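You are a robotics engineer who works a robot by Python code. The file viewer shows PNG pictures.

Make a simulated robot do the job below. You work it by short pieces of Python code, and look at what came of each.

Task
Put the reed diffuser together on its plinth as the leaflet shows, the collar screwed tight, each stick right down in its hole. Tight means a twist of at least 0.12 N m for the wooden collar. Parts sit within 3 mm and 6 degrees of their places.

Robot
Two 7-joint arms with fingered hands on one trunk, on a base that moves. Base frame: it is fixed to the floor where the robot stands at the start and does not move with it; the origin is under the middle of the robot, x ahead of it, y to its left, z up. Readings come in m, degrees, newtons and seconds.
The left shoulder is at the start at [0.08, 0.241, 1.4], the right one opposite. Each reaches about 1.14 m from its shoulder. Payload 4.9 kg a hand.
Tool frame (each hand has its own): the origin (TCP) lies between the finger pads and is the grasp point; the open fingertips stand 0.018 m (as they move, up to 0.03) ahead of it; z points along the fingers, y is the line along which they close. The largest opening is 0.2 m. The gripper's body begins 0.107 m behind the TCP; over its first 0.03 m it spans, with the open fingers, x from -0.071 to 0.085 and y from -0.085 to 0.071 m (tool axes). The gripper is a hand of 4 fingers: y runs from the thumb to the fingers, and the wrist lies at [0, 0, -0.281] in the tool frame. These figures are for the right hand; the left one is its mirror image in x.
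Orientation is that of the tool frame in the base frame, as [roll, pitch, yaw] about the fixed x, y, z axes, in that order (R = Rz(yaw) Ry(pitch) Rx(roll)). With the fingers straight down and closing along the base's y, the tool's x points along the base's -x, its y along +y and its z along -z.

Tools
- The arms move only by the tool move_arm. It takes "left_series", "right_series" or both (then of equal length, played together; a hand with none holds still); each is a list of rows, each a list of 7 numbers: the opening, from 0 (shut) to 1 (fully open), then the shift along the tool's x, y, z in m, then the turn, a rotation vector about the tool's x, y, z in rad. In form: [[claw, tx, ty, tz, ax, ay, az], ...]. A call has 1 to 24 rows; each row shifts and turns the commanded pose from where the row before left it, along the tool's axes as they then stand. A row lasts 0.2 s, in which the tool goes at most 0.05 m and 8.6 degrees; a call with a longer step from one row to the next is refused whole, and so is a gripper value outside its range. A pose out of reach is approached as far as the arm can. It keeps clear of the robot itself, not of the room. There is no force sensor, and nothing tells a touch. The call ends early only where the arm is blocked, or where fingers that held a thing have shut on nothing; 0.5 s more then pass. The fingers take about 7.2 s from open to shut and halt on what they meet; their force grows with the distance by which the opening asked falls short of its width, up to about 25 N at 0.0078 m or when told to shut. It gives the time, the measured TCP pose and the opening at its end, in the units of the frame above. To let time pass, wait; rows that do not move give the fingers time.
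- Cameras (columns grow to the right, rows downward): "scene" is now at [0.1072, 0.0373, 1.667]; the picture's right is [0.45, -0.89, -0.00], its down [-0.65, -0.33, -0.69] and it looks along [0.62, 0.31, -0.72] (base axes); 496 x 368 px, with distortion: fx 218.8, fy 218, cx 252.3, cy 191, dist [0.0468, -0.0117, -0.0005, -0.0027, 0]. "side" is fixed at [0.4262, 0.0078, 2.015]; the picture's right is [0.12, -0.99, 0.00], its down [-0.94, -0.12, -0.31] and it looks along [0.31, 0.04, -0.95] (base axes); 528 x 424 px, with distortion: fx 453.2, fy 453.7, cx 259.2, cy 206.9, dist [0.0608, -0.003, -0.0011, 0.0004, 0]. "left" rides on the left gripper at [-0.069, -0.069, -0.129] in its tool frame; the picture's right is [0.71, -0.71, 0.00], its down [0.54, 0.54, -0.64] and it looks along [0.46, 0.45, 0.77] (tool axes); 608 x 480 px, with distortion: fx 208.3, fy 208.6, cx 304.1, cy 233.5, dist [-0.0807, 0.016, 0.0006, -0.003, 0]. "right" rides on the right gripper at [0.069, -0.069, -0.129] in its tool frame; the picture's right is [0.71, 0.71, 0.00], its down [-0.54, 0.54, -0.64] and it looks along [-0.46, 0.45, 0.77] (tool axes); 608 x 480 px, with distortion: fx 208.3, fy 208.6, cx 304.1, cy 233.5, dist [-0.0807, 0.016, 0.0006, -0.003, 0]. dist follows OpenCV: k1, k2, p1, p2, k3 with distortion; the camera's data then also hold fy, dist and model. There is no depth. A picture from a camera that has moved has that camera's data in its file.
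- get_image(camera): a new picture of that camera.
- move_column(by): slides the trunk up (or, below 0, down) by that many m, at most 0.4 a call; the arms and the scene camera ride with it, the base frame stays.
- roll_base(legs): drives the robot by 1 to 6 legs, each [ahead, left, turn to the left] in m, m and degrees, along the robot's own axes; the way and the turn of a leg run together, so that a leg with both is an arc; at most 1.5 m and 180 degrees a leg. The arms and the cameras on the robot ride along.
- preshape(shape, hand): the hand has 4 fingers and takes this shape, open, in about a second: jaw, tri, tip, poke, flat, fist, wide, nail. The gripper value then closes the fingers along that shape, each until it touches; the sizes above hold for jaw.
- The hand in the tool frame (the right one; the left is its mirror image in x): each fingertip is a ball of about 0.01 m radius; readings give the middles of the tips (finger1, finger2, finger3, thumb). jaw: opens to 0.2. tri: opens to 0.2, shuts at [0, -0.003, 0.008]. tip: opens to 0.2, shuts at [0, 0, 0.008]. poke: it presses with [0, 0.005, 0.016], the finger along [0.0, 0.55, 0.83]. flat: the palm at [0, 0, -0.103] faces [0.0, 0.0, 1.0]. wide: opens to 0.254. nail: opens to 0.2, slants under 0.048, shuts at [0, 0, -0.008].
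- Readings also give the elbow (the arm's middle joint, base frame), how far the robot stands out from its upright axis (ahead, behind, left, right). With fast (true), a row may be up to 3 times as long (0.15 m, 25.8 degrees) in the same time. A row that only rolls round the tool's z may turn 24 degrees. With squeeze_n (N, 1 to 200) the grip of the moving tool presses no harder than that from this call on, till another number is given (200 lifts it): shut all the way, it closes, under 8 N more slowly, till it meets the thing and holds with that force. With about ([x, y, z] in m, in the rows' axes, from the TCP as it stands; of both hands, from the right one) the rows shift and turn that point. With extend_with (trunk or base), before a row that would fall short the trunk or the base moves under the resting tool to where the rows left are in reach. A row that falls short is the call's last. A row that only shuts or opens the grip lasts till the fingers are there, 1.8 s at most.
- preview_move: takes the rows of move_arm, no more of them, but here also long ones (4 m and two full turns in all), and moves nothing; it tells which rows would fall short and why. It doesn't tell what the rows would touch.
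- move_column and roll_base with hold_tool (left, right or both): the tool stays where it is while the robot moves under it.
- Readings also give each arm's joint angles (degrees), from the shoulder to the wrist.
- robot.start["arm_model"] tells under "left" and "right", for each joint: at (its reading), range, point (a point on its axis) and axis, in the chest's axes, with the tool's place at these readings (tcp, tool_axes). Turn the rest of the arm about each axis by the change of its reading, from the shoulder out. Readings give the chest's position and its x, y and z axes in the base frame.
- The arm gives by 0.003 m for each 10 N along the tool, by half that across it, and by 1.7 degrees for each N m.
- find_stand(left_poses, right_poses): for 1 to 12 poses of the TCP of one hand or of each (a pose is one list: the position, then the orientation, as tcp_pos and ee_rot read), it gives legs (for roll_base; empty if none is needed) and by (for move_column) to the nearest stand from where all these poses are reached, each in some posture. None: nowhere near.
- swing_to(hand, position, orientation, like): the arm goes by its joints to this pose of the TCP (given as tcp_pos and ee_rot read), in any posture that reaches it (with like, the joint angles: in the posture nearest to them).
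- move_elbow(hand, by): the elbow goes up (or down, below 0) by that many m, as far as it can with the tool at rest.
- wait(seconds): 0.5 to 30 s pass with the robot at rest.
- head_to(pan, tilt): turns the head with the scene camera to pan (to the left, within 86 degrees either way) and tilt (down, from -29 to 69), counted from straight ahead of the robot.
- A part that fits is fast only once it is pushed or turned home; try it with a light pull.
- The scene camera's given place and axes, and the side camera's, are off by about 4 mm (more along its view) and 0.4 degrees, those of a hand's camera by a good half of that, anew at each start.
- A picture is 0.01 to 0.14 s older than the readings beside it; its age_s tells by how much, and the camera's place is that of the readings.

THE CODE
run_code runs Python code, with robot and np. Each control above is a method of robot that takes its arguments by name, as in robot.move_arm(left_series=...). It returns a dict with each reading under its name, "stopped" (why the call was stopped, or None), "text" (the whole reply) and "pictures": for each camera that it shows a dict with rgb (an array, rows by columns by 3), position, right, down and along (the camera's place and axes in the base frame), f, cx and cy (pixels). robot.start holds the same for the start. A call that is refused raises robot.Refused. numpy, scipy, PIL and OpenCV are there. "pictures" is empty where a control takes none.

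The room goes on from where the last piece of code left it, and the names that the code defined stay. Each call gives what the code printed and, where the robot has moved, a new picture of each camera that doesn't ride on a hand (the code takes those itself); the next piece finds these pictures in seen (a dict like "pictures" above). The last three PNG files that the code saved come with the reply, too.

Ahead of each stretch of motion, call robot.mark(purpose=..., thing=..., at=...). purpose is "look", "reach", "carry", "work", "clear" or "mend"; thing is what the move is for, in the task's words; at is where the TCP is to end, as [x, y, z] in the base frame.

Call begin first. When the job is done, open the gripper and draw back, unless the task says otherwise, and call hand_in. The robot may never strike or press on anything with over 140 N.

Request:
begin()

```text
The code runs in /workdir/runs/start0.
t: 0.0
left_tcp_pos: [0.4266, 0.508, 1.1215]
left_ee_rot: [-179.8, 0.4, -180.0]
left_finger_gap: 0.2
left_shape: jaw
left_fingertips: [[-0.11, 0.0, 0.0085], [0.0005, 0.1098, 0.0084], [0.1096, -0.001, 0.0075], [-0.0006, -0.1103, 0.0075]]
left_joint angles: [-83.7, -66.4, 104.4, 130.8, 80.1, -115.2, 119.2]
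left_elbow: [0.0754, 0.6572, 1.2318]
right_tcp_pos: [0.5676, -0.3866, 1.0784]
right_ee_rot: [180.0, -0.1, -180.0]
right_finger_gap: 0.1999
right_shape: jaw
right_fingertips: [[0.1084, 0.0002, 0.0076], [-0.0005, 0.1088, 0.0083], [-0.1092, -0.0001, 0.0083], [0.0001, -0.1103, 0.0081]]
right_joint angles: [72.7, 71.7, -82.8, 119.3, 77.1, -104.9, -46.2]
right_elbow: [0.246, -0.6355, 1.2652]
trunk travel left (down, up): [-0.418, 0.422]
robot x, y, heading: [0.0002, -0.0028, -0.2]
stands out: [0.687, 0.3, 0.745, 0.726]
chest position: [0.0039, 0.0004, 1.3988]
chest axes: [[1.0, 0.0, -0.0029], [0.0, 1.0, -0.0003], [0.0029, 0.0003, 1.0]]
head pan, tilt: [26.9, 46.2]
at 0 s; pictures: scene, side
```

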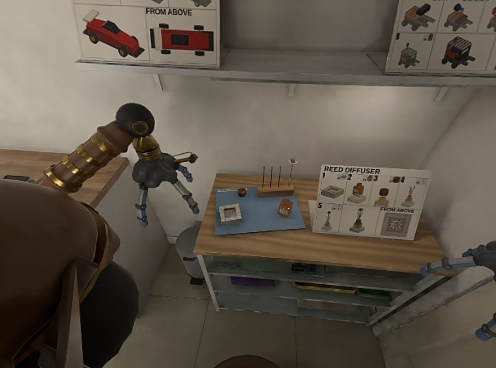

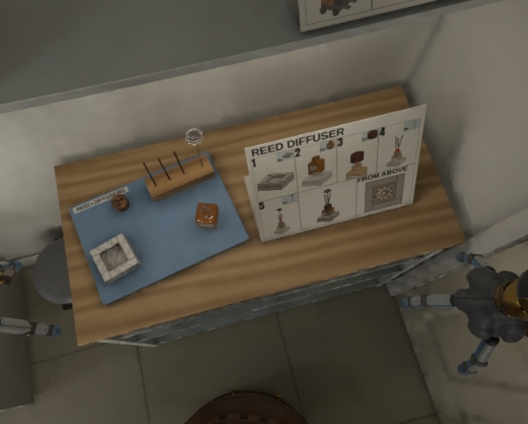

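```python
import cv2, json
from PIL import Image
print(robot.start.keys())
for k,v in robot.start.items():
    if k not in ('pictures','text'): print(k,v)
for c,p in robot.start['pictures'].items():
    print(c,{k:v for k,v in p.items() if k!='rgb'})
def crop(p,x0,y0,x1,y1,s,name):
    im=p['rgb'] if isinstance(p,dict) else p
    o=cv2.resize(im[y0:y1,x0:x1],None,fx=s,fy=s,interpolation=cv2.INTER_CUBIC)
    Image.fromarray(o).save(name)
P=robot.start['pictures']
crop(P['side'],235,95,435,250,6,'a.png')
crop(P['side'],60,115,260,315,5,'b.png')
crop(P['scene'],190,140,440,260,5,'c.png')
```

```text
dict_keys(['stopped', 'text', 't', 'left_tcp_pos', 'left_ee_rot', 'left_finger_gap', 'left_shape', 'left_fingertips', 'left_joint angles', 'left_elbow', 'right_tcp_pos', 'right_ee_rot', 'right_finger_gap', 'right_shape', 'right_fingertips', 'right_joint angles', 'right_elbow', 'trunk travel left (down, up)', 'robot x, y, heading', 'stands out', 'chest position', 'chest axes', 'head pan, tilt', 'pictures', 'arm_model'])
stopped None
t 0.0
left_tcp_pos [0.4266, 0.508, 1.1215]
left_ee_rot [-179.8, 0.4, -180.0]
left_finger_gap 0.2
left_shape jaw
left_fingertips [[-0.11, 0.0, 0.0085], [0.0005, 0.1098, 0.0084], [0.1096, -0.001, 0.0075], [-0.0006, -0.1103, 0.0075]]
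left_joint angles [-83.7, -66.4, 104.4, 130.8, 80.1, -115.2, 119.2]
left_elbow [0.0754, 0.6572, 1.2318]
right_tcp_pos [0.5676, -0.3866, 1.0784]
right_ee_rot [180.0, -0.1, -180.0]
right_finger_gap 0.1999
right_shape jaw
right_fingertips [[0.1084, 0.0002, 0.0076], [-0.0005, 0.1088, 0.0083], [-0.1092, -0.0001, 0.0083], [0.0001, -0.1103, 0.0081]]
right_joint angles [72.7, 71.7, -82.8, 119.3, 77.1, -104.9, -46.2]
right_elbow [0.246, -0.6355, 1.2652]
trunk travel left (down, up) [-0.418, 0.422]
robot x, y, heading [0.0002, -0.0028, -0.2]
stands out [0.687, 0.3, 0.745, 0.726]
chest position [0.0039, 0.0004, 1.3988]
chest axes [[1.0, 0.0, -0.0029], [0.0, 1.0, -0.0003], [0.0029, 0.0003, 1.0]]
head pan, tilt [26.9, 46.2]
arm_model {'left': {'at': [-83.67, -66.43, 104.36, 130.82, 80.11, -115.21, 119.23], 'range': [[-107.0, 107.0], [-66.0, 124.0], [-147.0, 147.0], [2.0, 147.0], [-164.0, 164.0], [-115.0, 115.0], [-172.0, 172.0]], 'point': [[0.0757, 0.2405, 0.1107], [0.076, 0.2405, 0.0004], [0.0626, 0.3627, -0.0532], [0.0707, 0.6564, -0.1689], [0.1971, 0.6324, -0.1176], [0.4175, 0.5088, 0.0046], [0.4182, 0.5086, -0.0654]], 'axis': [[-0.0029, -0.0003, 1.0], [-0.9939, -0.1102, -0.0029], [0.0998, -0.9111, 0.3999], [0.2917, -0.3575, -0.8872], [-0.7852, 0.4403, -0.4356], [-0.488, -0.8728, -0.0025], [-0.0105, 0.0031, 0.9999]], 'slides': [False, False, False, False, False, False, False], 'tcp': [0.4204, 0.5079, -0.2761], 'tool_axes': [[-0.9999, -0.0003, -0.0105], [-0.0002, 1.0, -0.0031], [0.0105, -0.0031, -0.9999]]}, 'right': {'at': [72.69, 71.72, -82.78, 119.33, 77.07, -104.86, -46.22], 'range': [[-107.0, 107.0], [-66.0, 124.0], [-147.0, 147.0], [2.0, 147.0], [-164.0, 164.0], [-115.0, 115.0], [-172.0, 172.0]], 'point': [[0.0757, -0.2414, 0.1106], [0.076, -0.2414, 0.0003], [0.114, -0.363, -0.0417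], [0.2424, -0.6361, -0.1347], [0.3641, -0.5753, -0.1092], [0.5597, -0.3876, -0.0362], [0.5601, -0.3876, -0.1062]], 'axis': [[0.0029, 0.0003, -1.0], [-0.9547, -0.2975, -0.0028], [0.2834, -0.9065, -0.3131], [-0.03, -0.3347, 0.9418], [0.6968, 0.6686, 0.2598], [0.6918, -0.7221, 0.0031], [0.0047, 0.0002, -1.0]], 'slides': [False, False, False, False, False, False, False], 'tcp': [0.561, -0.3875, -0.3169], 'tool_axes': [[-1.0, 0.0001, -0.0047], [0.0001, 1.0, 0.0002], [0.0047, 0.0002, -1.0]]}}
scene {'position': array([0.1072, 0.0373, 1.667 ]), 'right': array([ 0.4529, -0.8916, -0.001 ]), 'down': array([-0.6453, -0.327 , -0.6904]), 'along': array([ 0.6152,  0.3133, -0.7235]), 'f': 218.8, 'cx': 252.3, 'cy': 191.0, 'fy': 218.0, 'dist': array([ 0.0468, -0.0117, -0.0005, -0.0027,  0.    ]), 'model': 'radial', 'age_s': 0.036}
right {'position': array([ 0.4979, -0.4561,  1.209 ]), 'right': array([-0.7082,  0.706 ,  0.0008]), 'down': array([0.541 , 0.542 , 0.6431]), 'along': array([ 0.4535,  0.4559, -0.7658]), 'f': 208.3, 'cx': 304.1, 'cy': 233.5, 'fy': 208.6, 'dist': array([-0.0807,  0.016 ,  0.0006, -0.003 ,  0.    ]), 'model': 'radial', 'age_s': 0.032}
left {'position': array([0.4955, 0.4391, 1.2498]), 'right': array([-7.076e-01, -7.066e-01, -5.000e-04]), 'down': array([-0.5439,  0.5443,  0.6386]), 'along': array([-0.4509,  0.4522, -0.7695]), 'f': 208.3, 'cx': 304.1, 'cy': 233.5, 'fy': 208.6, 'dist': array([-0.0807,  0.016 ,  0.0006, -0.003 ,  0.    ]), 'model': 'radial', 'age_s': 0.036}
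side {'position': array([0.4262, 0.0078, 2.015 ]), 'right': array([ 0.1224, -0.9925,  0.    ]), 'down': array([-0.9429, -0.1162, -0.3122]), 'along': array([ 0.3099,  0.0382, -0.95  ]), 'f': 453.2, 'cx': 259.2, 'cy': 206.9, 'fy': 453.7, 'dist': array([ 0.0608, -0.003 , -0.0011,  0.0004,  0.    ]), 'model': 'radial', 'age_s': 0.04}
at 0 s; pictures: a.png, b.png, c.png
```

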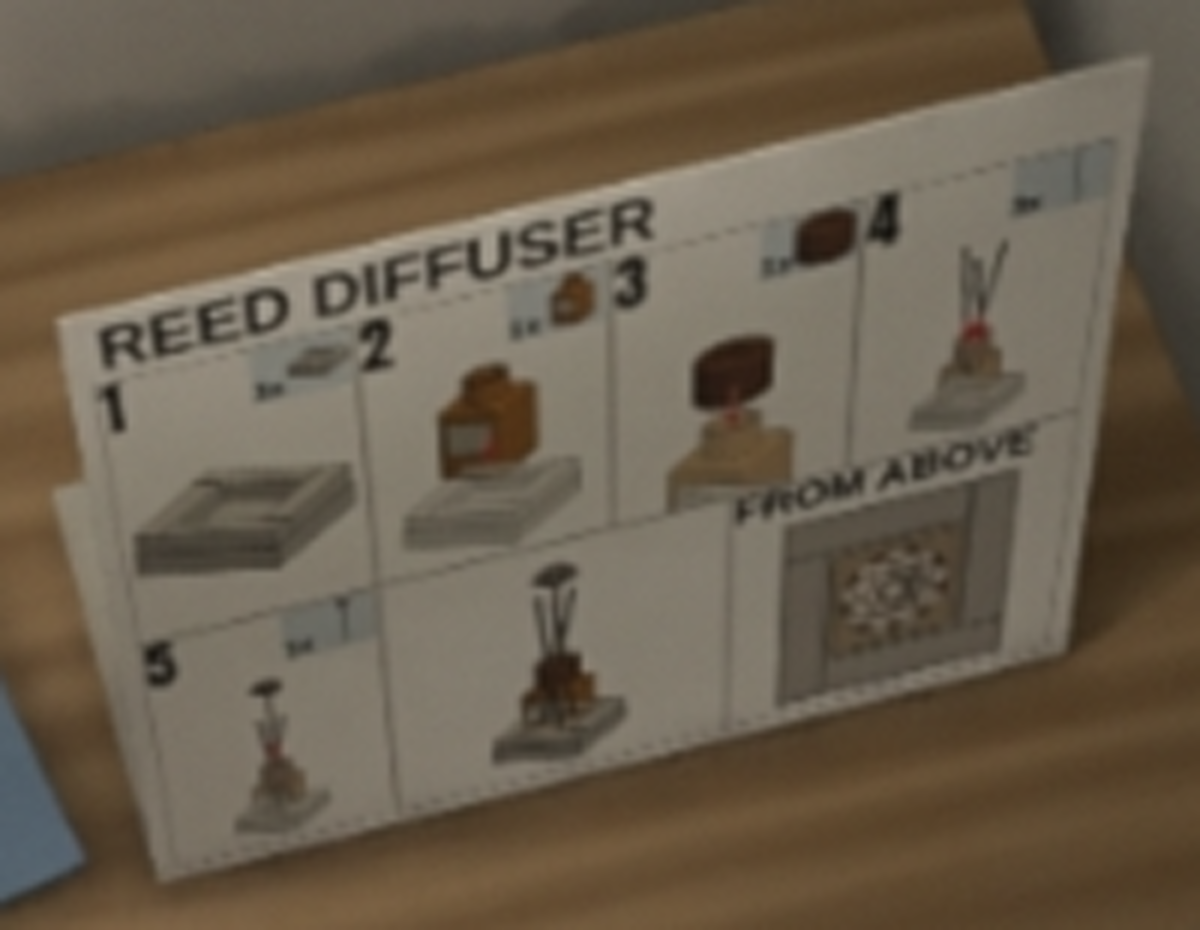

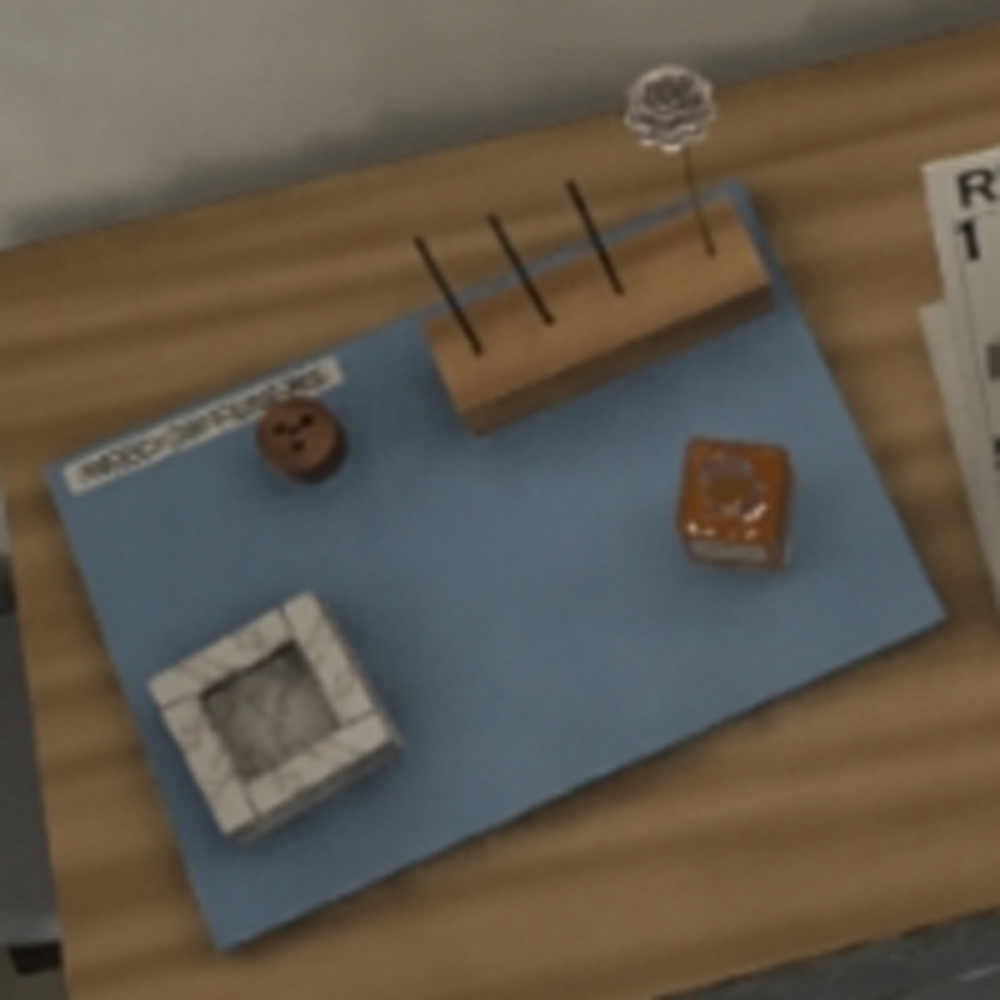

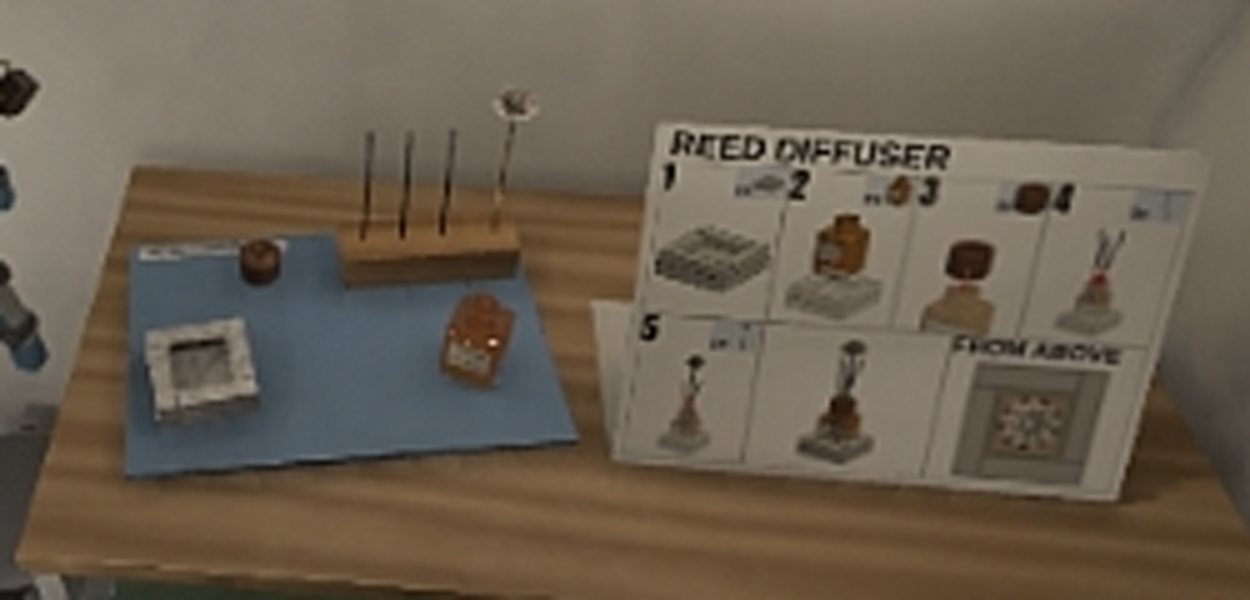

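```python
from scipy.spatial.transform import Rotation as Rot
def K(p): return np.array([[p['f'],0,p['cx']],[0,p.get('fy',p['f']),p['cy']],[0,0,1]])
def Rc(p):
    M=np.array([p['right'],p['down'],p['along']]).T
    u,s,vt=np.linalg.svd(M); return u@vt
def ray(p,u,v):
    x=cv2.undistortPointsIter(np.array([[[u,v]]],float),K(p),np.array(p['dist']),None,None,(3,100,1e-9))[0,0]
    d=Rc(p)@np.array([x[0],x[1],1]); return np.array(p['position']),d/np.linalg.norm(d)
def onz(p,u,v,z):
    o,d=ray(p,u,v); return o+d*(z-o[2])/d[2]
def proj(p,X):
    X=np.atleast_2d(np.array(X,float)); Y=(X-p['position'])@Rc(p)
    return cv2.projectPoints(Y,np.zeros(3),np.zeros(3),K(p),np.array(p['dist']))[0][:,0]
def tri(*obs):
    A=np.zeros((3,3));b=np.zeros(3);rs=[]
    for p,u,v in obs:
        o,d=ray(p,u,v);M=np.eye(3)-np.outer(d,d);A+=M;b+=M@o;rs.append((o,M))
    X=np.linalg.solve(A,b)
    return X,[round(float(np.linalg.norm(M@(X-o))),4) for o,M in rs]
def cu(x0,y0,s,u,v): return (x0+(u+.5)/s-.5,y0+(v+.5)/s-.5)
np.set_printoptions(precision=4,suppress=True)
S=lambda u,v:(P['side'],*cu(60,115,5,u,v))
C=lambda u,v:(P['scene'],*cu(190,140,5,u,v))
for n,a,b in [('mat FL',(220,948),(126,476)),('mat FR',(945,615),(577,440)),('mat BL',(45,468),(131,243)),
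 ('pl BL',(150,683),(146,325)),('pl BR',(310,592),(243,319)),('pl FR',(392,738),(259,394)),('pl FL',(228,836),(153,408)),
 ('collar',(295,432),(259,250)),('neck',(732,483),(481,303)),('r1top',(418,238),(371,131)),('r1b',(478,352),(364,238)),('r2top',(492,214),(410,131)),('r2b',(550,323),(404,237)),('r3top',(570,181),(453,129)),('r3b',(620,294),(443,235)),('fl',(670,105),(516,103)),('flb',(712,255),(496,232)),
 ]:
    print(n,*tri(S(*a),C(*b)))
print(tri((P['side'],*cu(235,95,6,60,320)),C(657,123)))
print(tri((P['side'],*cu(235,95,6,1150,57)),C(1208,152)))
print(tri((P['side'],*cu(235,95,6,160,882)),C(613,460)))
Image.fromarray(P['left']['rgb']).save('a.png');Image.fromarray(P['right']['rgb']).save('b.png')
```

```text
mat FL [0.504  0.4207 0.8319] [0.004, 0.004]
mat FR [0.724  0.0774 0.8264] [0.0041, 0.0041]
mat BL [0.7412 0.5701 0.8411] [0.0052, 0.0052]
pl BL [0.6244 0.4696 0.8842] [0.0056, 0.0056]
pl BR [0.6861 0.4051 0.8635] [0.003, 0.003]
pl FR [0.6156 0.3479 0.8623] [0.0037, 0.0037]
pl FL [0.5551 0.4184 0.8707] [0.0061, 0.0061]
collar [0.7698 0.4318 0.8688] [0.0047, 0.0047]
neck [0.7528 0.1902 0.9275] [0.0071, 0.0071]
r1top [0.8293 0.3409 1.0153] [0.0041, 0.0041]
r1b [0.8229 0.3404 0.8803] [0.0039, 0.0039]
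r2top [0.8464 0.3089 1.0146] [0.0043, 0.0043]
r2b [0.8452 0.3061 0.8774] [0.0038, 0.0038]
r3top [0.869  0.2753 1.0128] [0.0042, 0.0042]
r3b [0.867  0.2722 0.8761] [0.0039, 0.0039]
fl [0.9048 0.2294 1.0344] [0.0043, 0.0043]
flb [0.8961 0.2262 0.8753] [0.0034, 0.0034]
(array([0.8621, 0.0994, 1.0895]), [0.0048, 0.0048])
(array([ 1.0244, -0.2984,  1.0853]), [0.0077, 0.0077])
(array([0.717 , 0.0421, 0.8276]), [0.0041, 0.0041])
at 0 s; pictures: a.png, b.png
```

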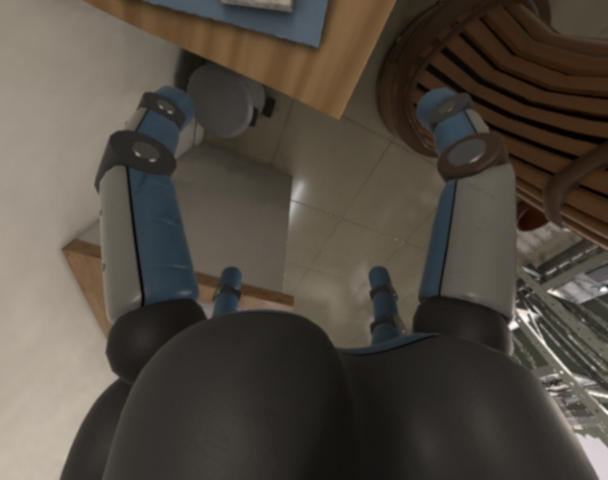

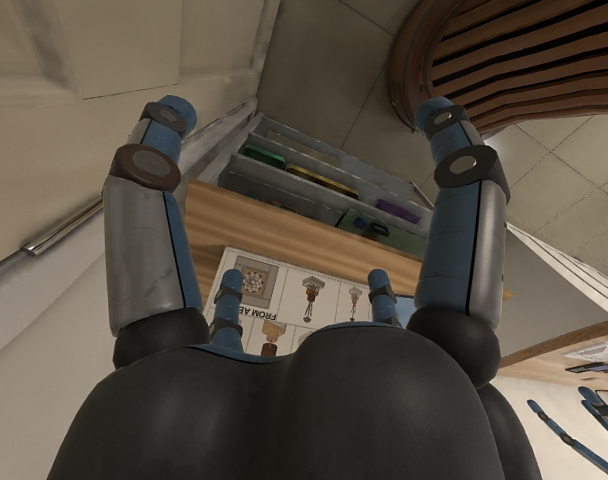

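```python
def grab(cam,n=1):
    ps=[robot.get_image(camera=cam)['pictures'][cam] for _ in range(n)]
    p=dict(ps[-1]); p['rgb']=np.clip(np.mean([q['rgb'].astype(float) for q in ps],0)+.5,0,255).astype(np.uint8); return p
r=robot.get_image(camera='side'); print(r.keys(), r['text'])
side0=grab('side',6); scene0=grab('scene',6); right0=grab('right',4); left0=grab('left',4)
for n,uv in [('FL',(77,343)),('FR',(465,241)),('BL',(55,166)),('BR',(403,87))]:
    print(n,onz(side0,*uv,0.825))
def enh(im,g=1.5):
    return np.clip(im.astype(float)*g,0,255).astype(np.uint8)
crop(enh(side0['rgb']),0,0,528,424,2.5,'a.png');crop(enh(scene0['rgb']),0,0,496,368,2.5,'b.png')
crop(enh(right0['rgb'][::-1,::-1]),608-420,480-370,608-190,480-230,6,'c.png')
```

```text
dict_keys(['stopped', 'text', 'taken', 'pictures']) taken
FL [0.4057 0.4615 0.825 ]
FR [ 0.7863 -0.5002  0.825 ]
BL [0.8638 0.6405 0.825 ]
BR [ 1.241 -0.325  0.825]
at 0 s; pictures: a.png, b.png, c.png
```

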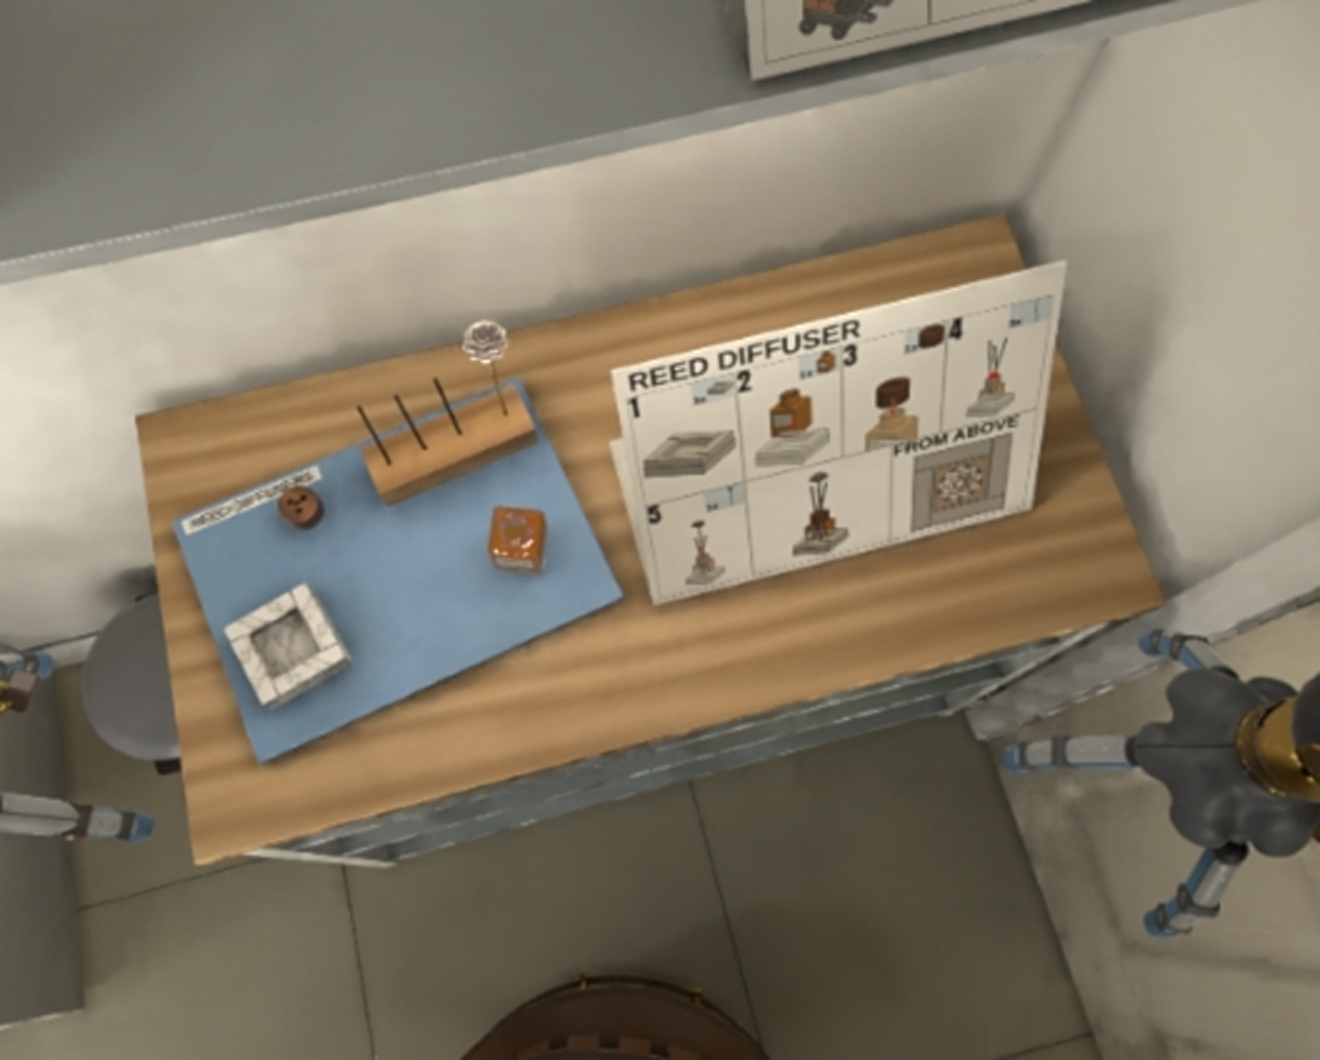

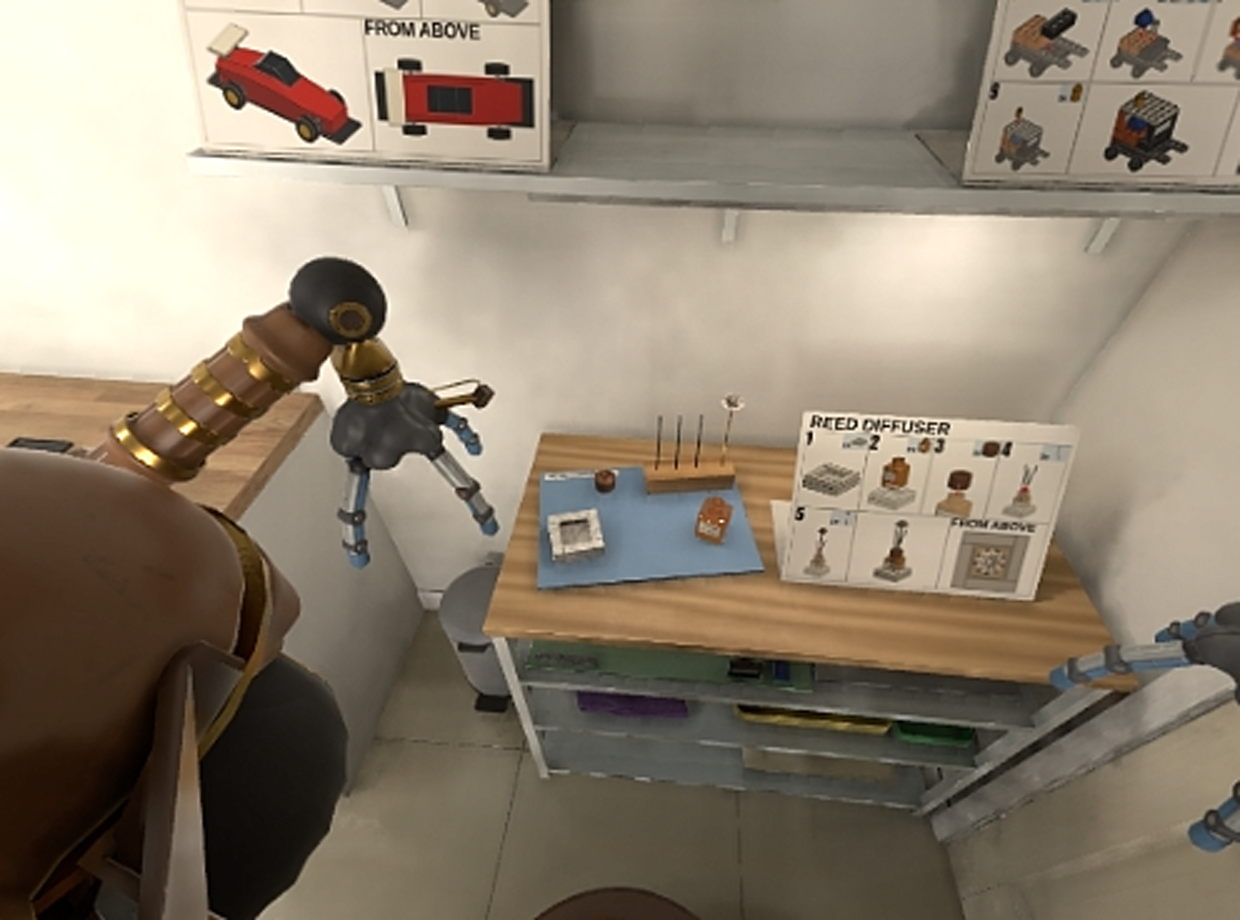

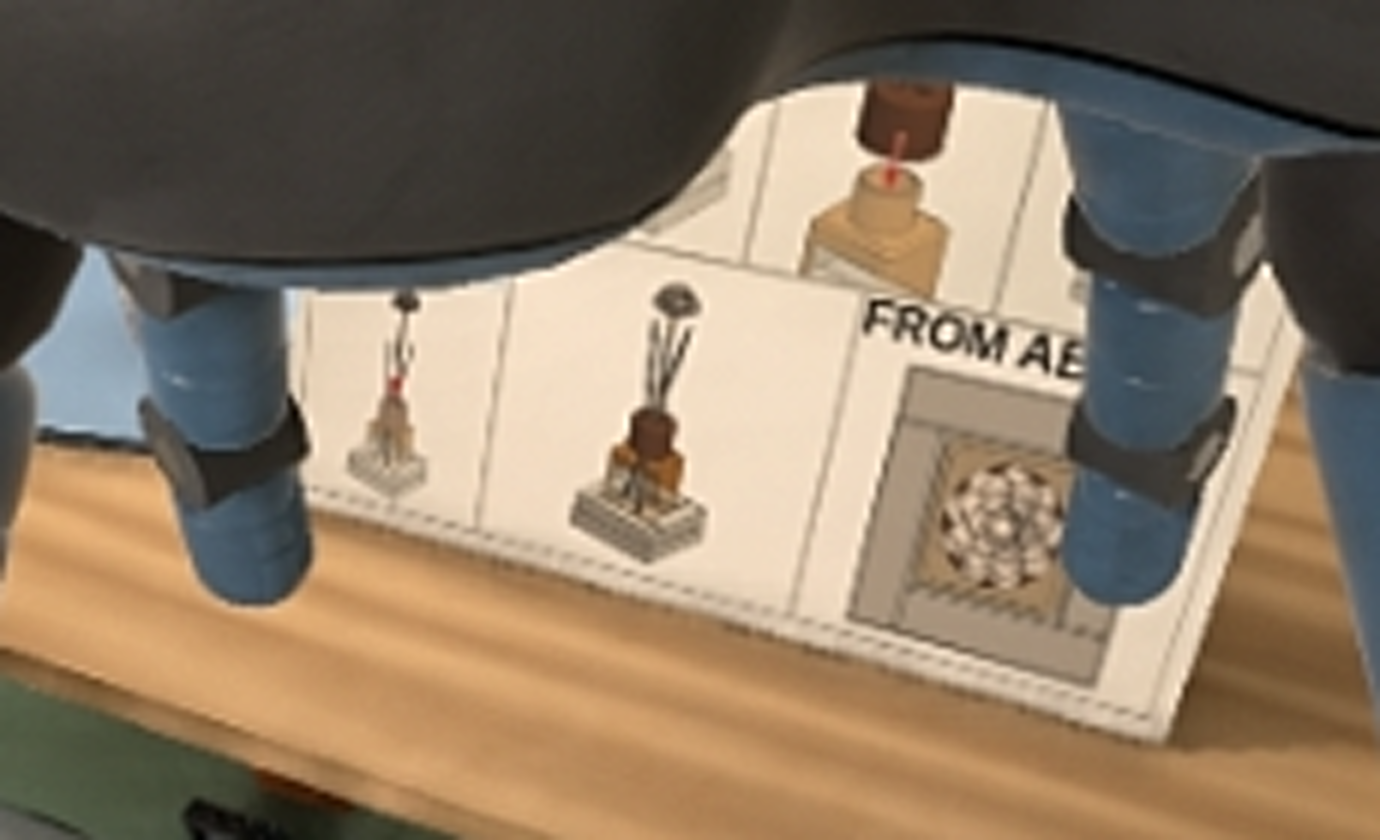

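```python
X,e=tri((side0,*cu(0,0,2.5,752,80)),(scene0,*cu(0,0,2.5,963,182)));print(X,e)
zs=X[2]
th=np.arctan2(0.7863-0.4057,0.4615+0.5002);print(np.degrees(th))
nrm=np.array([np.cos(th),np.sin(th),0]);tng=np.array([-np.sin(th),np.cos(th),0])
for uv in [(0,262),(400,185),(1100,25)]:
    Y=onz(side0,*cu(0,0,2.5,*uv),zs);print(Y,Y@nrm,Y@tng)
for uv in [(190,155),(700,188),(1230,197),(580,122),(900,130)]:
    Y=onz(scene0,*cu(0,0,2.5,*uv),zs);print('scene',Y,Y@nrm,Y@tng)
for n,Y in dict(pl=[.62,.41,0],bot=[.75,.19,0],col=[.77,.43,0],r1=[.825,.34,0],r3=[.868,.273,0],fl=[.9,.228,0],back=[.8638,.6405,0],front=[.4057,.4615,0],leafTL=[.8621,.0994,0],leafBL=[.717,.042,0]).items(): print(n,np.array(Y)@nrm,np.array(Y)@tng)
def onplane(p,u,v,n,d0):
    o,d=ray(p,u,v); return o+d*(d0-o@n)/(d@n)
crop(enh(scene0['rgb'],1.3),130,30,470,130,4,'a.png')
crop(enh(side0['rgb']),100,180,140,220,24,'b.png')
crop(enh(side0['rgb']),185,195,230,240,20,'c.png')
```

```text
[0.9014 0.0063 1.4357] [0.0032, 0.0032]
21.59155461528146
[0.7215 0.4155 1.4357] 0.8237713646253497 0.12084991671584425
[0.8021 0.2021 1.4357] 0.8202126038505696 -0.10727583085273559
[ 0.9639 -0.2044  1.4357] 0.8210407667014898 -0.5447207855416774
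scene [0.5525 0.8757 1.4357] 0.8359827734721433 0.6109650942346418
scene [0.7556 0.2774 1.4357] 0.8046477140725818 -0.020135776304333972
scene [ 0.9655 -0.2466  1.4357] 0.8070107110002791 -0.5845530600074501
scene [0.9215 0.5356 1.4357] 1.0539842868058098 0.15893522196432905
scene [1.0839 0.1069 1.4357] 1.0471550859489869 -0.2994418533655306
pl 0.7273699320392649 0.15307835237287865
bot 0.7672906779171982 -0.09932278480472893
col 0.8742042926254765 0.11647684214121784
r1 0.8922261081887437 0.012552763296113018
r3 0.9075536674013255 -0.06556935859381519
fl 0.9207488135006379 -0.1191873417656747
back 1.0388837844982295 0.2776889848493026
front 0.547058561286099 0.27982435655886617
leafTL 0.8381850360782147 -0.22481684833339743
leafBL 0.6821441136103463 -0.22479414642457882
at 0 s; pictures: a.png, b.png, c.png
```

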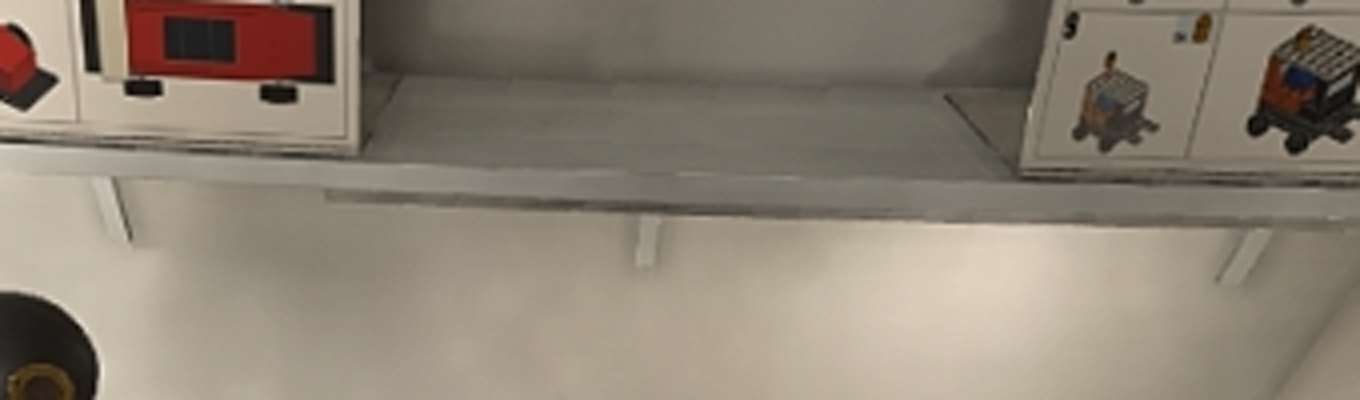

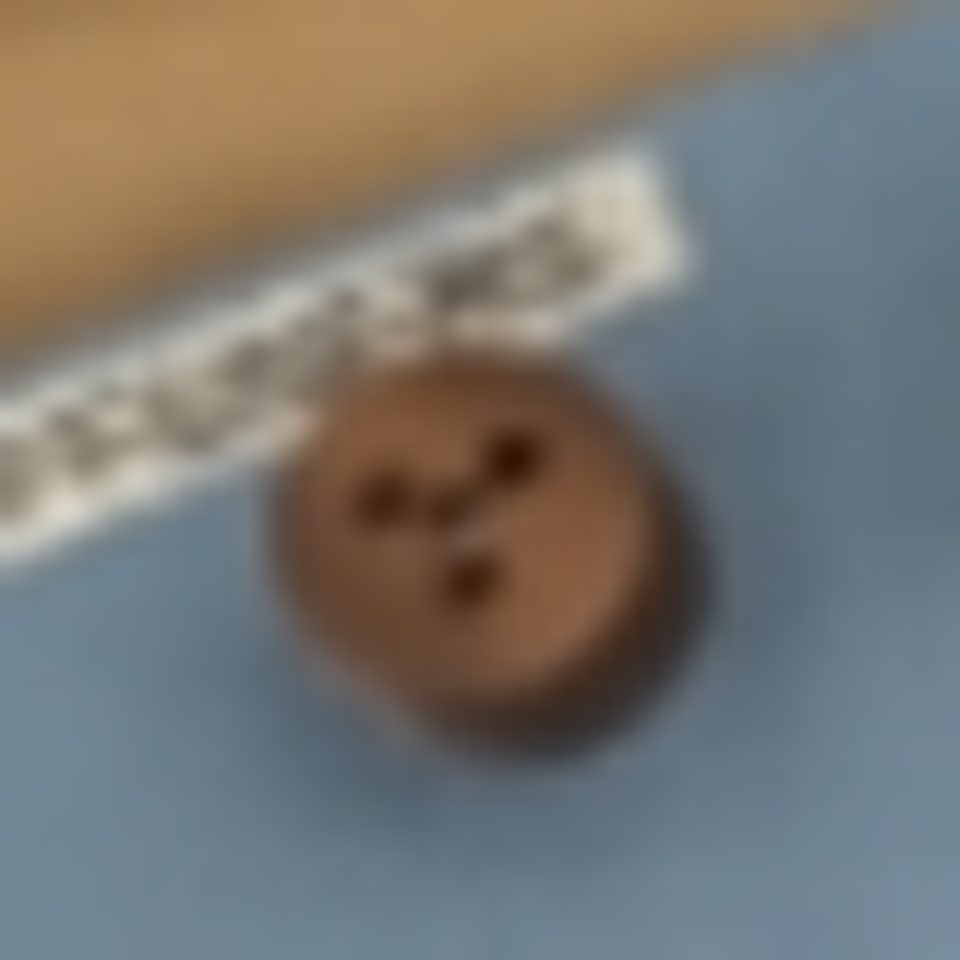

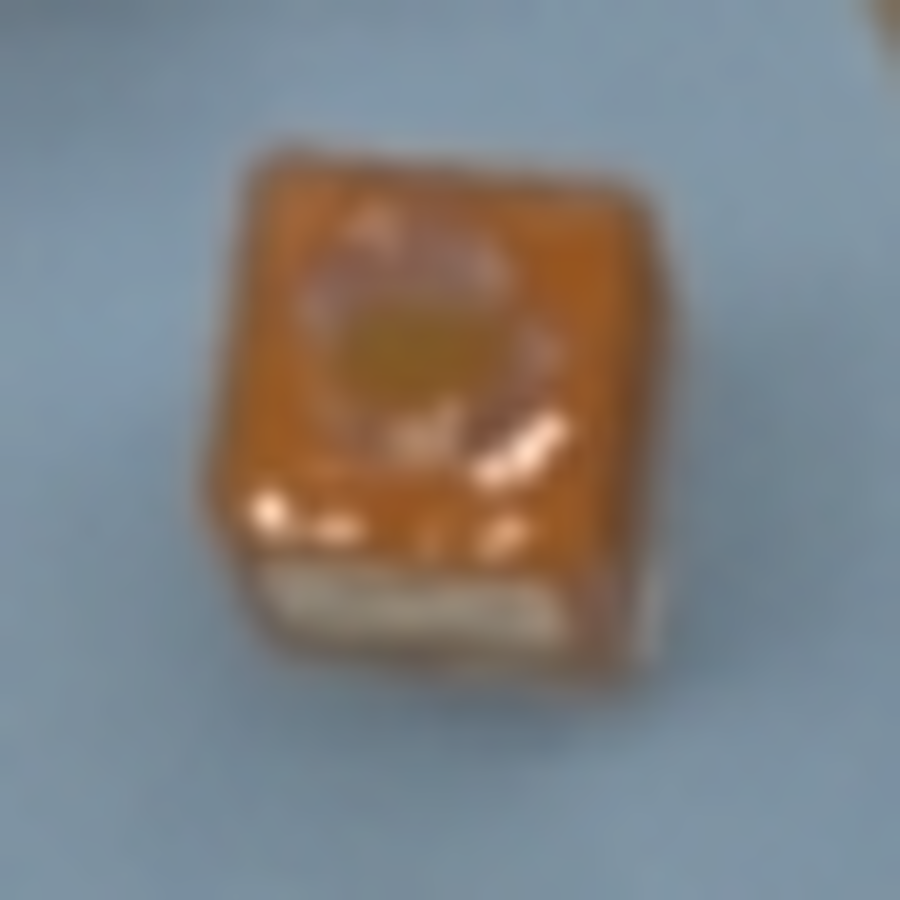

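```python
from scipy.spatial.transform import Slerp
from scipy.interpolate import PchipInterpolator
from scipy.optimize import least_squares
ST=dict(robot.start)
def E(r,p,y): return Rot.from_euler('xyz',[r,p,y],degrees=True)
def down(yaw): return E(180,0,yaw)
def meas(h): return np.array(ST[h+'_tcp_pos']),E(*ST[h+'_ee_rot'])
CMD={h:[*meas(h),1.0] for h in ('left','right')}
def rows_from(h,poses,start=None):
    p,R=(start or CMD[h])[:2]; rows=[]
    for q,Q,g in poses:
        rows.append([float(np.clip(g,0,1)),*map(float,R.inv().apply(q-p)),*map(float,(R.inv()*Q).as_rotvec())]); p,R=q,Q
    return rows
def path(h,wps,n,ease=True,start=None,ts=None):
    # wps: list of (pos,rot,grip); smooth path through them in n rows
    W=[tuple(start or CMD[h])]
    for w in wps: W.append(tuple(W[-1][i] if w[i] is None else w[i] for i in range(3)))
    ps=np.array([w[0] for w in W],float)
    if ts is None:
        d=[max(np.linalg.norm(ps[i+1]-ps[i])/.05,np.degrees((W[i][1].inv()*W[i+1][1]).magnitude())/8.6,1e-3) for i in range(len(W)-1)]
        s=np.r_[0,np.cumsum(d)]
    else: s=np.r_[0,ts]
    s=s/s[-1]
    u=np.arange(1,n+1)/n
    if ease:
        v=np.minimum(1,np.minimum(np.arange(n)+.7,n-np.arange(n)-.3)/max(1,min(3,n/3))); u=np.cumsum(v)/v.sum()
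    u=np.clip(u,0,1)
    f=PchipInterpolator(s,ps); sl=Slerp(s,Rot.concatenate([w[1] for w in W]))
    return [(f(x),sl(x),float(np.interp(x,s,[w[2] for w in W]))) for x in u]
def show(h):
    p,R=meas(h)
    print(h,'t',ST['t'],'pos',p,'rot',ST[h+'_ee_rot'],'gap',ST[h+'_finger_gap'],'err mm',(p-CMD[h][0])*1e3,'deg',np.degrees((R*CMD[h][1].inv()).as_rotvec()).round(2),'\n  q',ST[h+'_joint angles'],'elbow',ST[h+'_elbow'],'chest',ST['chest position'],'\n  tips',ST[h+'_fingertips'])
LOG=[]
def upd(r):
    ST.update({k:v for k,v in r.items() if k!='pictures'}); LOG.append((dict(ST),{h:list(CMD[h]) for h in CMD}))
    if r.get('stopped'): print('STOPPED',r['stopped'],r['text'])
def run(left=None,right=None,**kw):
    a={}
    if left: a['left_series']=rows_from('left',left)
    if right: a['right_series']=rows_from('right',right)
    r=robot.move_arm(**a,**kw)
    if left: CMD['left']=list(left[-1])
    if right: CMD['right']=list(right[-1])
    upd(r)
    for h,x in (('left',left),('right',right)):
        if x: show(h)
    return r
def prev(left=None,right=None):
    a={}
    if left: a['left_series']=rows_from('left',left)
    if right: a['right_series']=rows_from('right',right)
    r=robot.preview_move(**a); print(r['text']); return r
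PIC={}
def snap(name,cam,n=3):
    p=grab(cam,n); p['st']=dict(ST); p['cam']=cam; p['cmd']={h:list(CMD[h]) for h in CMD}; PIC[name]=p; return p
for h in ('left','right'):
    p,R=meas(h); print(R.inv().apply(P[h]['position']-p)); print(R.inv().as_matrix()@Rc(P[h]))
A=np.array
prev(left=[(A([.58,.34,1.06]),down(125),.7),(A([.75,.19,1.0]),down(91),.45),(A([.75,.19,.89]),down(91),.45),(A([.62,.41,.9]),down(128),.45),(A([.77,.43,.85]),down(128),.45)])
```

```text
[-0.0698 -0.0693 -0.1276]
[[ 0.7076  0.5395  0.4563]
 [-0.7066  0.5421  0.4549]
 [-0.002  -0.6443  0.7648]]
[ 0.0699 -0.0695 -0.1305]
[[ 0.7082 -0.5399 -0.4549]
 [ 0.706   0.542   0.4559]
 [ 0.0004 -0.644   0.765 ]]
left hand would fall short: row 1, 2, 3, 4, 5 (row 1: joint 1, 2 at its end (1 is at the shoulder); short by 0.053 m and 12.0 degrees; another posture of the arm reaches the last pose; with extend_with the robot looks for a place from which the rows are in reach)
left fingertips at the last pose, as now bent (base frame): [[0.837, 0.344, 0.841], [0.856, 0.498, 0.841], [0.701, 0.517, 0.842], [0.682, 0.363, 0.842]]
at 0 s; pictures: scene, side
```

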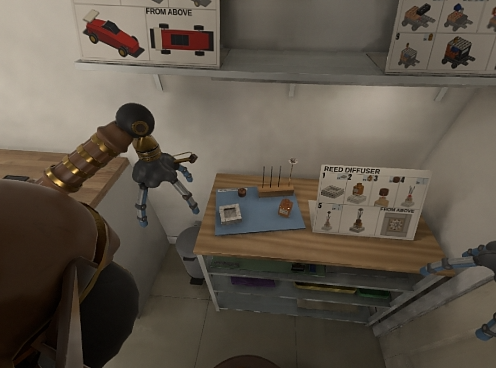

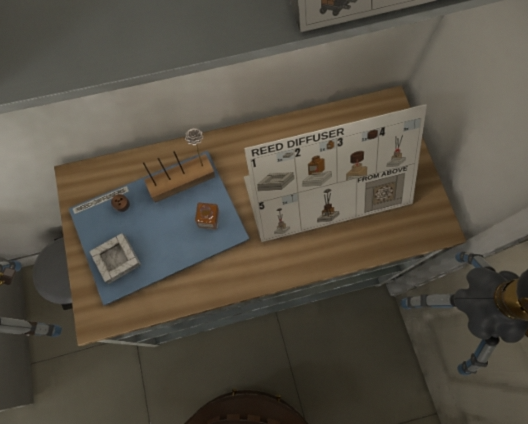

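```python
AM=robot.start['arm_model']
def fk(h,q,pts=False):
    m=AM[h]; R=np.eye(3); t=np.zeros(3); out=[]
    for i in range(7):
        a=A(m['axis'][i]);a=a/np.linalg.norm(a);c=A(m['point'][i])
        out.append(R@c+t)
        Ri=Rot.from_rotvec(a*np.radians(q[i]-m['at'][i])).as_matrix()
        t=t+R@(c-Ri@c); R=R@Ri
    Cx=A(ST['chest axes']).T; Cp=A(ST['chest position'])
    p=Cx@(R@A(m['tcp'])+t)+Cp; Q=Rot.from_matrix(Cx@R@A(m['tool_axes']).T)
    if pts: return p,Q,[Cx@o+Cp for o in out]
    return p,Q
def ik(h,p,R,q0,w=0.002):
    rg=A(AM[h]['range']); q0=np.clip(q0,rg[:,0]+.5,rg[:,1]-.5)
    def f(q):
        a,B=fk(h,q); return np.r_[(a-p)*1e3,np.degrees((B*R.inv()).as_rotvec())*5,(q-q0)*w]
    s=least_squares(f,q0,bounds=(rg[:,0],rg[:,1]),max_nfev=60); return s.x,np.linalg.norm(s.fun[:6])
for h in CMD:
    p,Q,pts=fk(h,ST[h+'_joint angles'],True);print(p,Q.as_euler('xyz',degrees=True),pts[3])
rng=np.random.default_rng(0)
rg=A(AM['left']['range'])
for i in range(30):
    q,e=ik('left',A([.58,.34,1.06]),down(125),rng.uniform(rg[:,0],rg[:,1]))
    if e<1: print(q.round(0),fk('left',q,True)[2][3])
```

```text
[0.4239 0.5081 1.1214] [-179.7768    0.4813  179.9937] [0.0743 0.6567 1.2293]
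[ 0.5637 -0.3873  1.0801] [179.9982   0.0201 179.95  ] [ 0.2458 -0.6357  1.2634]
[-45.  76.  88. 118. -78. -98. -37.] [ 0.4151 -0.0372  1.2893]
[-45.  78.  90. 118. 100.  95. 142.] [ 0.418  -0.0407  1.3089]
[-42. 101. 106. 118. -93. -71. -39.] [ 0.4342 -0.0242  1.4755]
[  65.   60.  -76.  118. -113.  115. -101.] [0.2804 0.5783 1.1806]
[  57.  118. -121.  118.  -76.   52.  -96.] [0.3308 0.5625 1.5868]
[  52.  124. -128.  118.  -69.   44. -100.] [0.3427 0.5257 1.6259]
[  66.   93. -100.  118.  -92.   79.  -93.] [0.2972 0.6335 1.4185]
[  56.  119. -123.  118.  106.  -50.   83.] [0.3343 0.5524 1.5988]
[ -37.  114.  116.  118. -101.  -57.  -37.] [0.4355 0.0192 1.5605]
[  67.   69.  -84.  118.   74. -105.   83.] [0.2814 0.612  1.246 ]
[ -43.   60.   76.  118.  -67. -115.  -32.] [0.394  0.0054 1.1808]
[-33. 120. 124. 118.  73.  49. 145.] [0.4334 0.0548 1.6041]
[-29. 124. 129. 118.  69.  44. 147.] [0.4312 0.0798 1.6276]
[  65.   60.  -76.  118.   67. -115.   79.] [0.2805 0.5783 1.1807]
[-37. 114. 117. 118.  78.  56. 143.] [0.4353 0.0231 1.5661]
[ -45.   72.   86.  118.  -76. -102.  -36.] [ 0.4112 -0.0314  1.2656]
[-45.  75.  87. 118. -78. -99. -37.] [ 0.4139 -0.0356  1.2819]
[-45.  78.  90. 118. -80. -96. -38.] [ 0.4178 -0.0404  1.3072]
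at 0 s; pictures: none, as the robot has not moved
```

```python
for n,p in dict(side0=side0,scene0=scene0,left0=left0,right0=right0).items():
    p['st']=dict(ST);p['cam']=n[:-1];PIC[n]=p
robot.mark(purpose='reach',thing='bottle',at=[0.75,0.19,0.885])
try:
    r=robot.swing_to(hand='left',position=[.58,.34,1.08],orientation=[180,0,115],like=[66,82,-92,118,82,-93,75])
    CMD['left']=[A([.58,.34,1.08]),down(115),1.0];upd(r);show('left');print(r['text'])
    p=snap('L1','left');crop(enh(p['rgb'],1.3),0,0,608,480,2,'a.png')
except robot.Refused as e: print(e)
```

```text
it found no way there; nothing moved
at 0 s; pictures: scene, side
```

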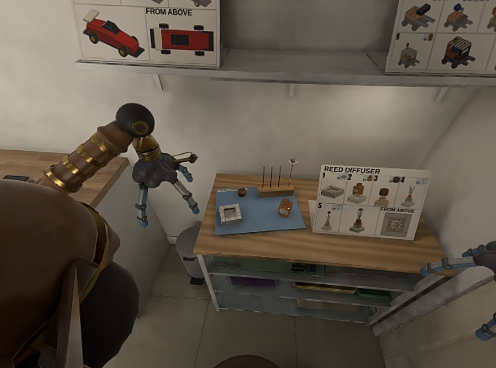

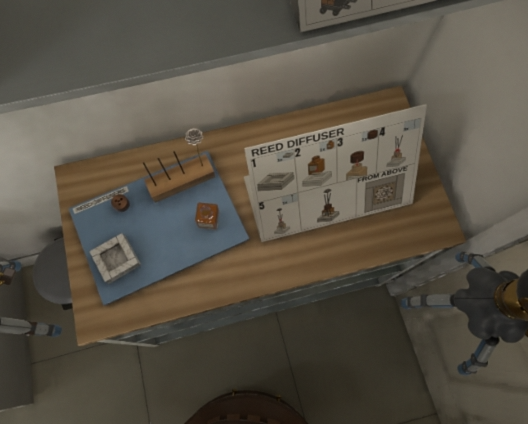

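```python
q0=A(ST['left_joint angles'])
def swingcheck(h,q0,q1):
    ps=A([fk(h,q0+(q1-q0)*s)[0] for s in np.linspace(0,1,21)])
    a,b=ps[0],ps[-1];d=b-a
    u=np.clip((ps-a)@d/(d@d),0,1);dev=np.linalg.norm(ps-a-u[:,None]*d,axis=1).max()
    return round(dev,3),round(min(a[2],b[2])-ps[:,2].min(),3),ps[10]
import time;t0=time.time()
for pos,yaw in [([.58,.34,1.08],115),([.72,.2,1.02],91),([.45,.35,.95],125)]:
  print(pos)
  for seed in ([66,82,-92,118,82,-93,75],[66,50,-70,118,70,-115,75],[-43,50,70,118,110,115,140],[-43,50,70,118,-70,-115,-30],[66,50,-70,118,-110,115,-100],[-100,-50,100,118,70,-115,70]):
    q,e=ik('left',A(pos),down(yaw),A(seed,float))
    print(q.round(0),round(e,1),swingcheck('left',q0,q))
print(time.time()-t0)
print(robot.find_stand(left_poses=[[.75,.19,.89,180,0,91],[.62,.41,.9,180,0,128],[.77,.43,.85,180,0,180]]))
print(robot.find_stand(right_poses=[[.75,.19,.89,180,0,-89],[.62,.41,.9,180,0,-52],[.77,.43,.85,180,0,0]]))
for n,a,b in [('counter',(scene0,*cu(0,0,2.5,318,395)),(left0,62,249))]:
    print(tri(a,b))
```

```text
[0.58, 0.34, 1.08]
[ 67.  83. -90. 119.  83. -93.  76.] 0.0 (np.float64(0.427), np.float64(0.161), array([ 0.485 , -0.0409,  1.1409]))
[  65.   62.  -75.  119.   70. -115.   71.] 0.0 (np.float64(0.367), np.float64(0.18), array([0.4297, 0.0288, 1.0172]))
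[-42.  62.  75. 119. 110. 115. 137.] 0.0 (np.float64(0.276), np.float64(0.04), array([0.6456, 0.5298, 1.3124]))
[ -42.   62.   75.  119.  -70. -115.  -43.] 0.0 (np.float64(0.226), np.float64(0.207), array([0.4828, 0.4426, 0.876 ]))
[  65.   62.  -75.  119. -110.  115. -109.] 0.0 (np.float64(0.515), np.float64(0.167), array([0.7093, 0.2981, 1.2887]))
[-107.  -66.   99.  123.   73. -105.   70.] 35.3 (np.float64(0.011), np.float64(0.0), array([0.5003, 0.4399, 1.0977]))
[0.72, 0.2, 1.02]
[ 42.  79. -92.  94.  79. -89.  53.] 0.0 (np.float64(0.465), np.float64(0.138), array([ 0.4407, -0.1376,  1.0533]))
[  40.   64.  -75.   94.   64. -105.   48.] 0.0 (np.float64(0.41), np.float64(0.161), array([ 0.4157, -0.0515,  0.9472]))
[-46.  60.  70.  94. 121. 109. 144.] 0.0 (np.float64(0.246), np.float64(0.081), array([0.7241, 0.5067, 1.1762]))
[ -45.   59.   68.   94.  -58. -110.  -36.] 0.0 (np.float64(0.3), np.float64(0.243), array([0.4837, 0.3952, 0.7897]))
[  41.   68.  -80.   94. -112.  101. -130.] 0.0 (np.float64(0.543), np.float64(0.177), array([0.785 , 0.1366, 1.1532]))
[-107.  -57.   90.  121.   59.  -83.   44.] 162.8 (np.float64(0.025), np.float64(0.0), array([0.5465, 0.4052, 1.0559]))
[0.45, 0.35, 0.95]
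[  82.   74. -109.  133.   66.  -88.   89.] 0.0 (np.float64(0.483), np.float64(0.039), array([ 0.4752, -0.0412,  1.1259]))
[  89.   49.  -98.  133.   54. -111.   75.] 0.0 (np.float64(0.336), np.float64(0.061), array([0.4072, 0.0388, 0.9955]))
[-56.  49.  98. 133. 126. 112. 143.] 0.0 (np.float64(0.337), np.float64(0.001), array([0.5838, 0.5372, 1.4009]))
[ -57.   47.   97.  133.  -52. -113.  -36.] 0.0 (np.float64(0.115), np.float64(0.032), array([0.4778, 0.4935, 0.9449]))
[  89.   49.  -98.  133. -126.  111. -105.] 0.0 (np.float64(0.573), np.float64(0.046), array([0.658 , 0.3043, 1.2893]))
[ -91.  -49.   82.  133.   54. -112.   75.] 0.0 (np.float64(0.016), np.float64(0.0), array([0.4444, 0.4411, 1.0276]))
1.0927760601043701
{'stopped': None, 'text': 'legs: [[0.075, 0.0, 0.0]]\nby: 0.0', 'legs': [[0.075, 0.0, 0.0]], 'by': 0.0, 'pictures': {}}
{'stopped': None, 'text': 'legs: [[0.15, 0.225, 0.0], [0.0, 0.0, 15.0]]\nby: 0.0', 'legs': [[0.15, 0.225, 0.0], [0.0, 0.0, 15.0]], 'by': 0.0, 'pictures': {}}
(array([0.6921, 1.1368, 0.8834]), [0.0054, 0.0054])
at 0 s; pictures: scene, side
```

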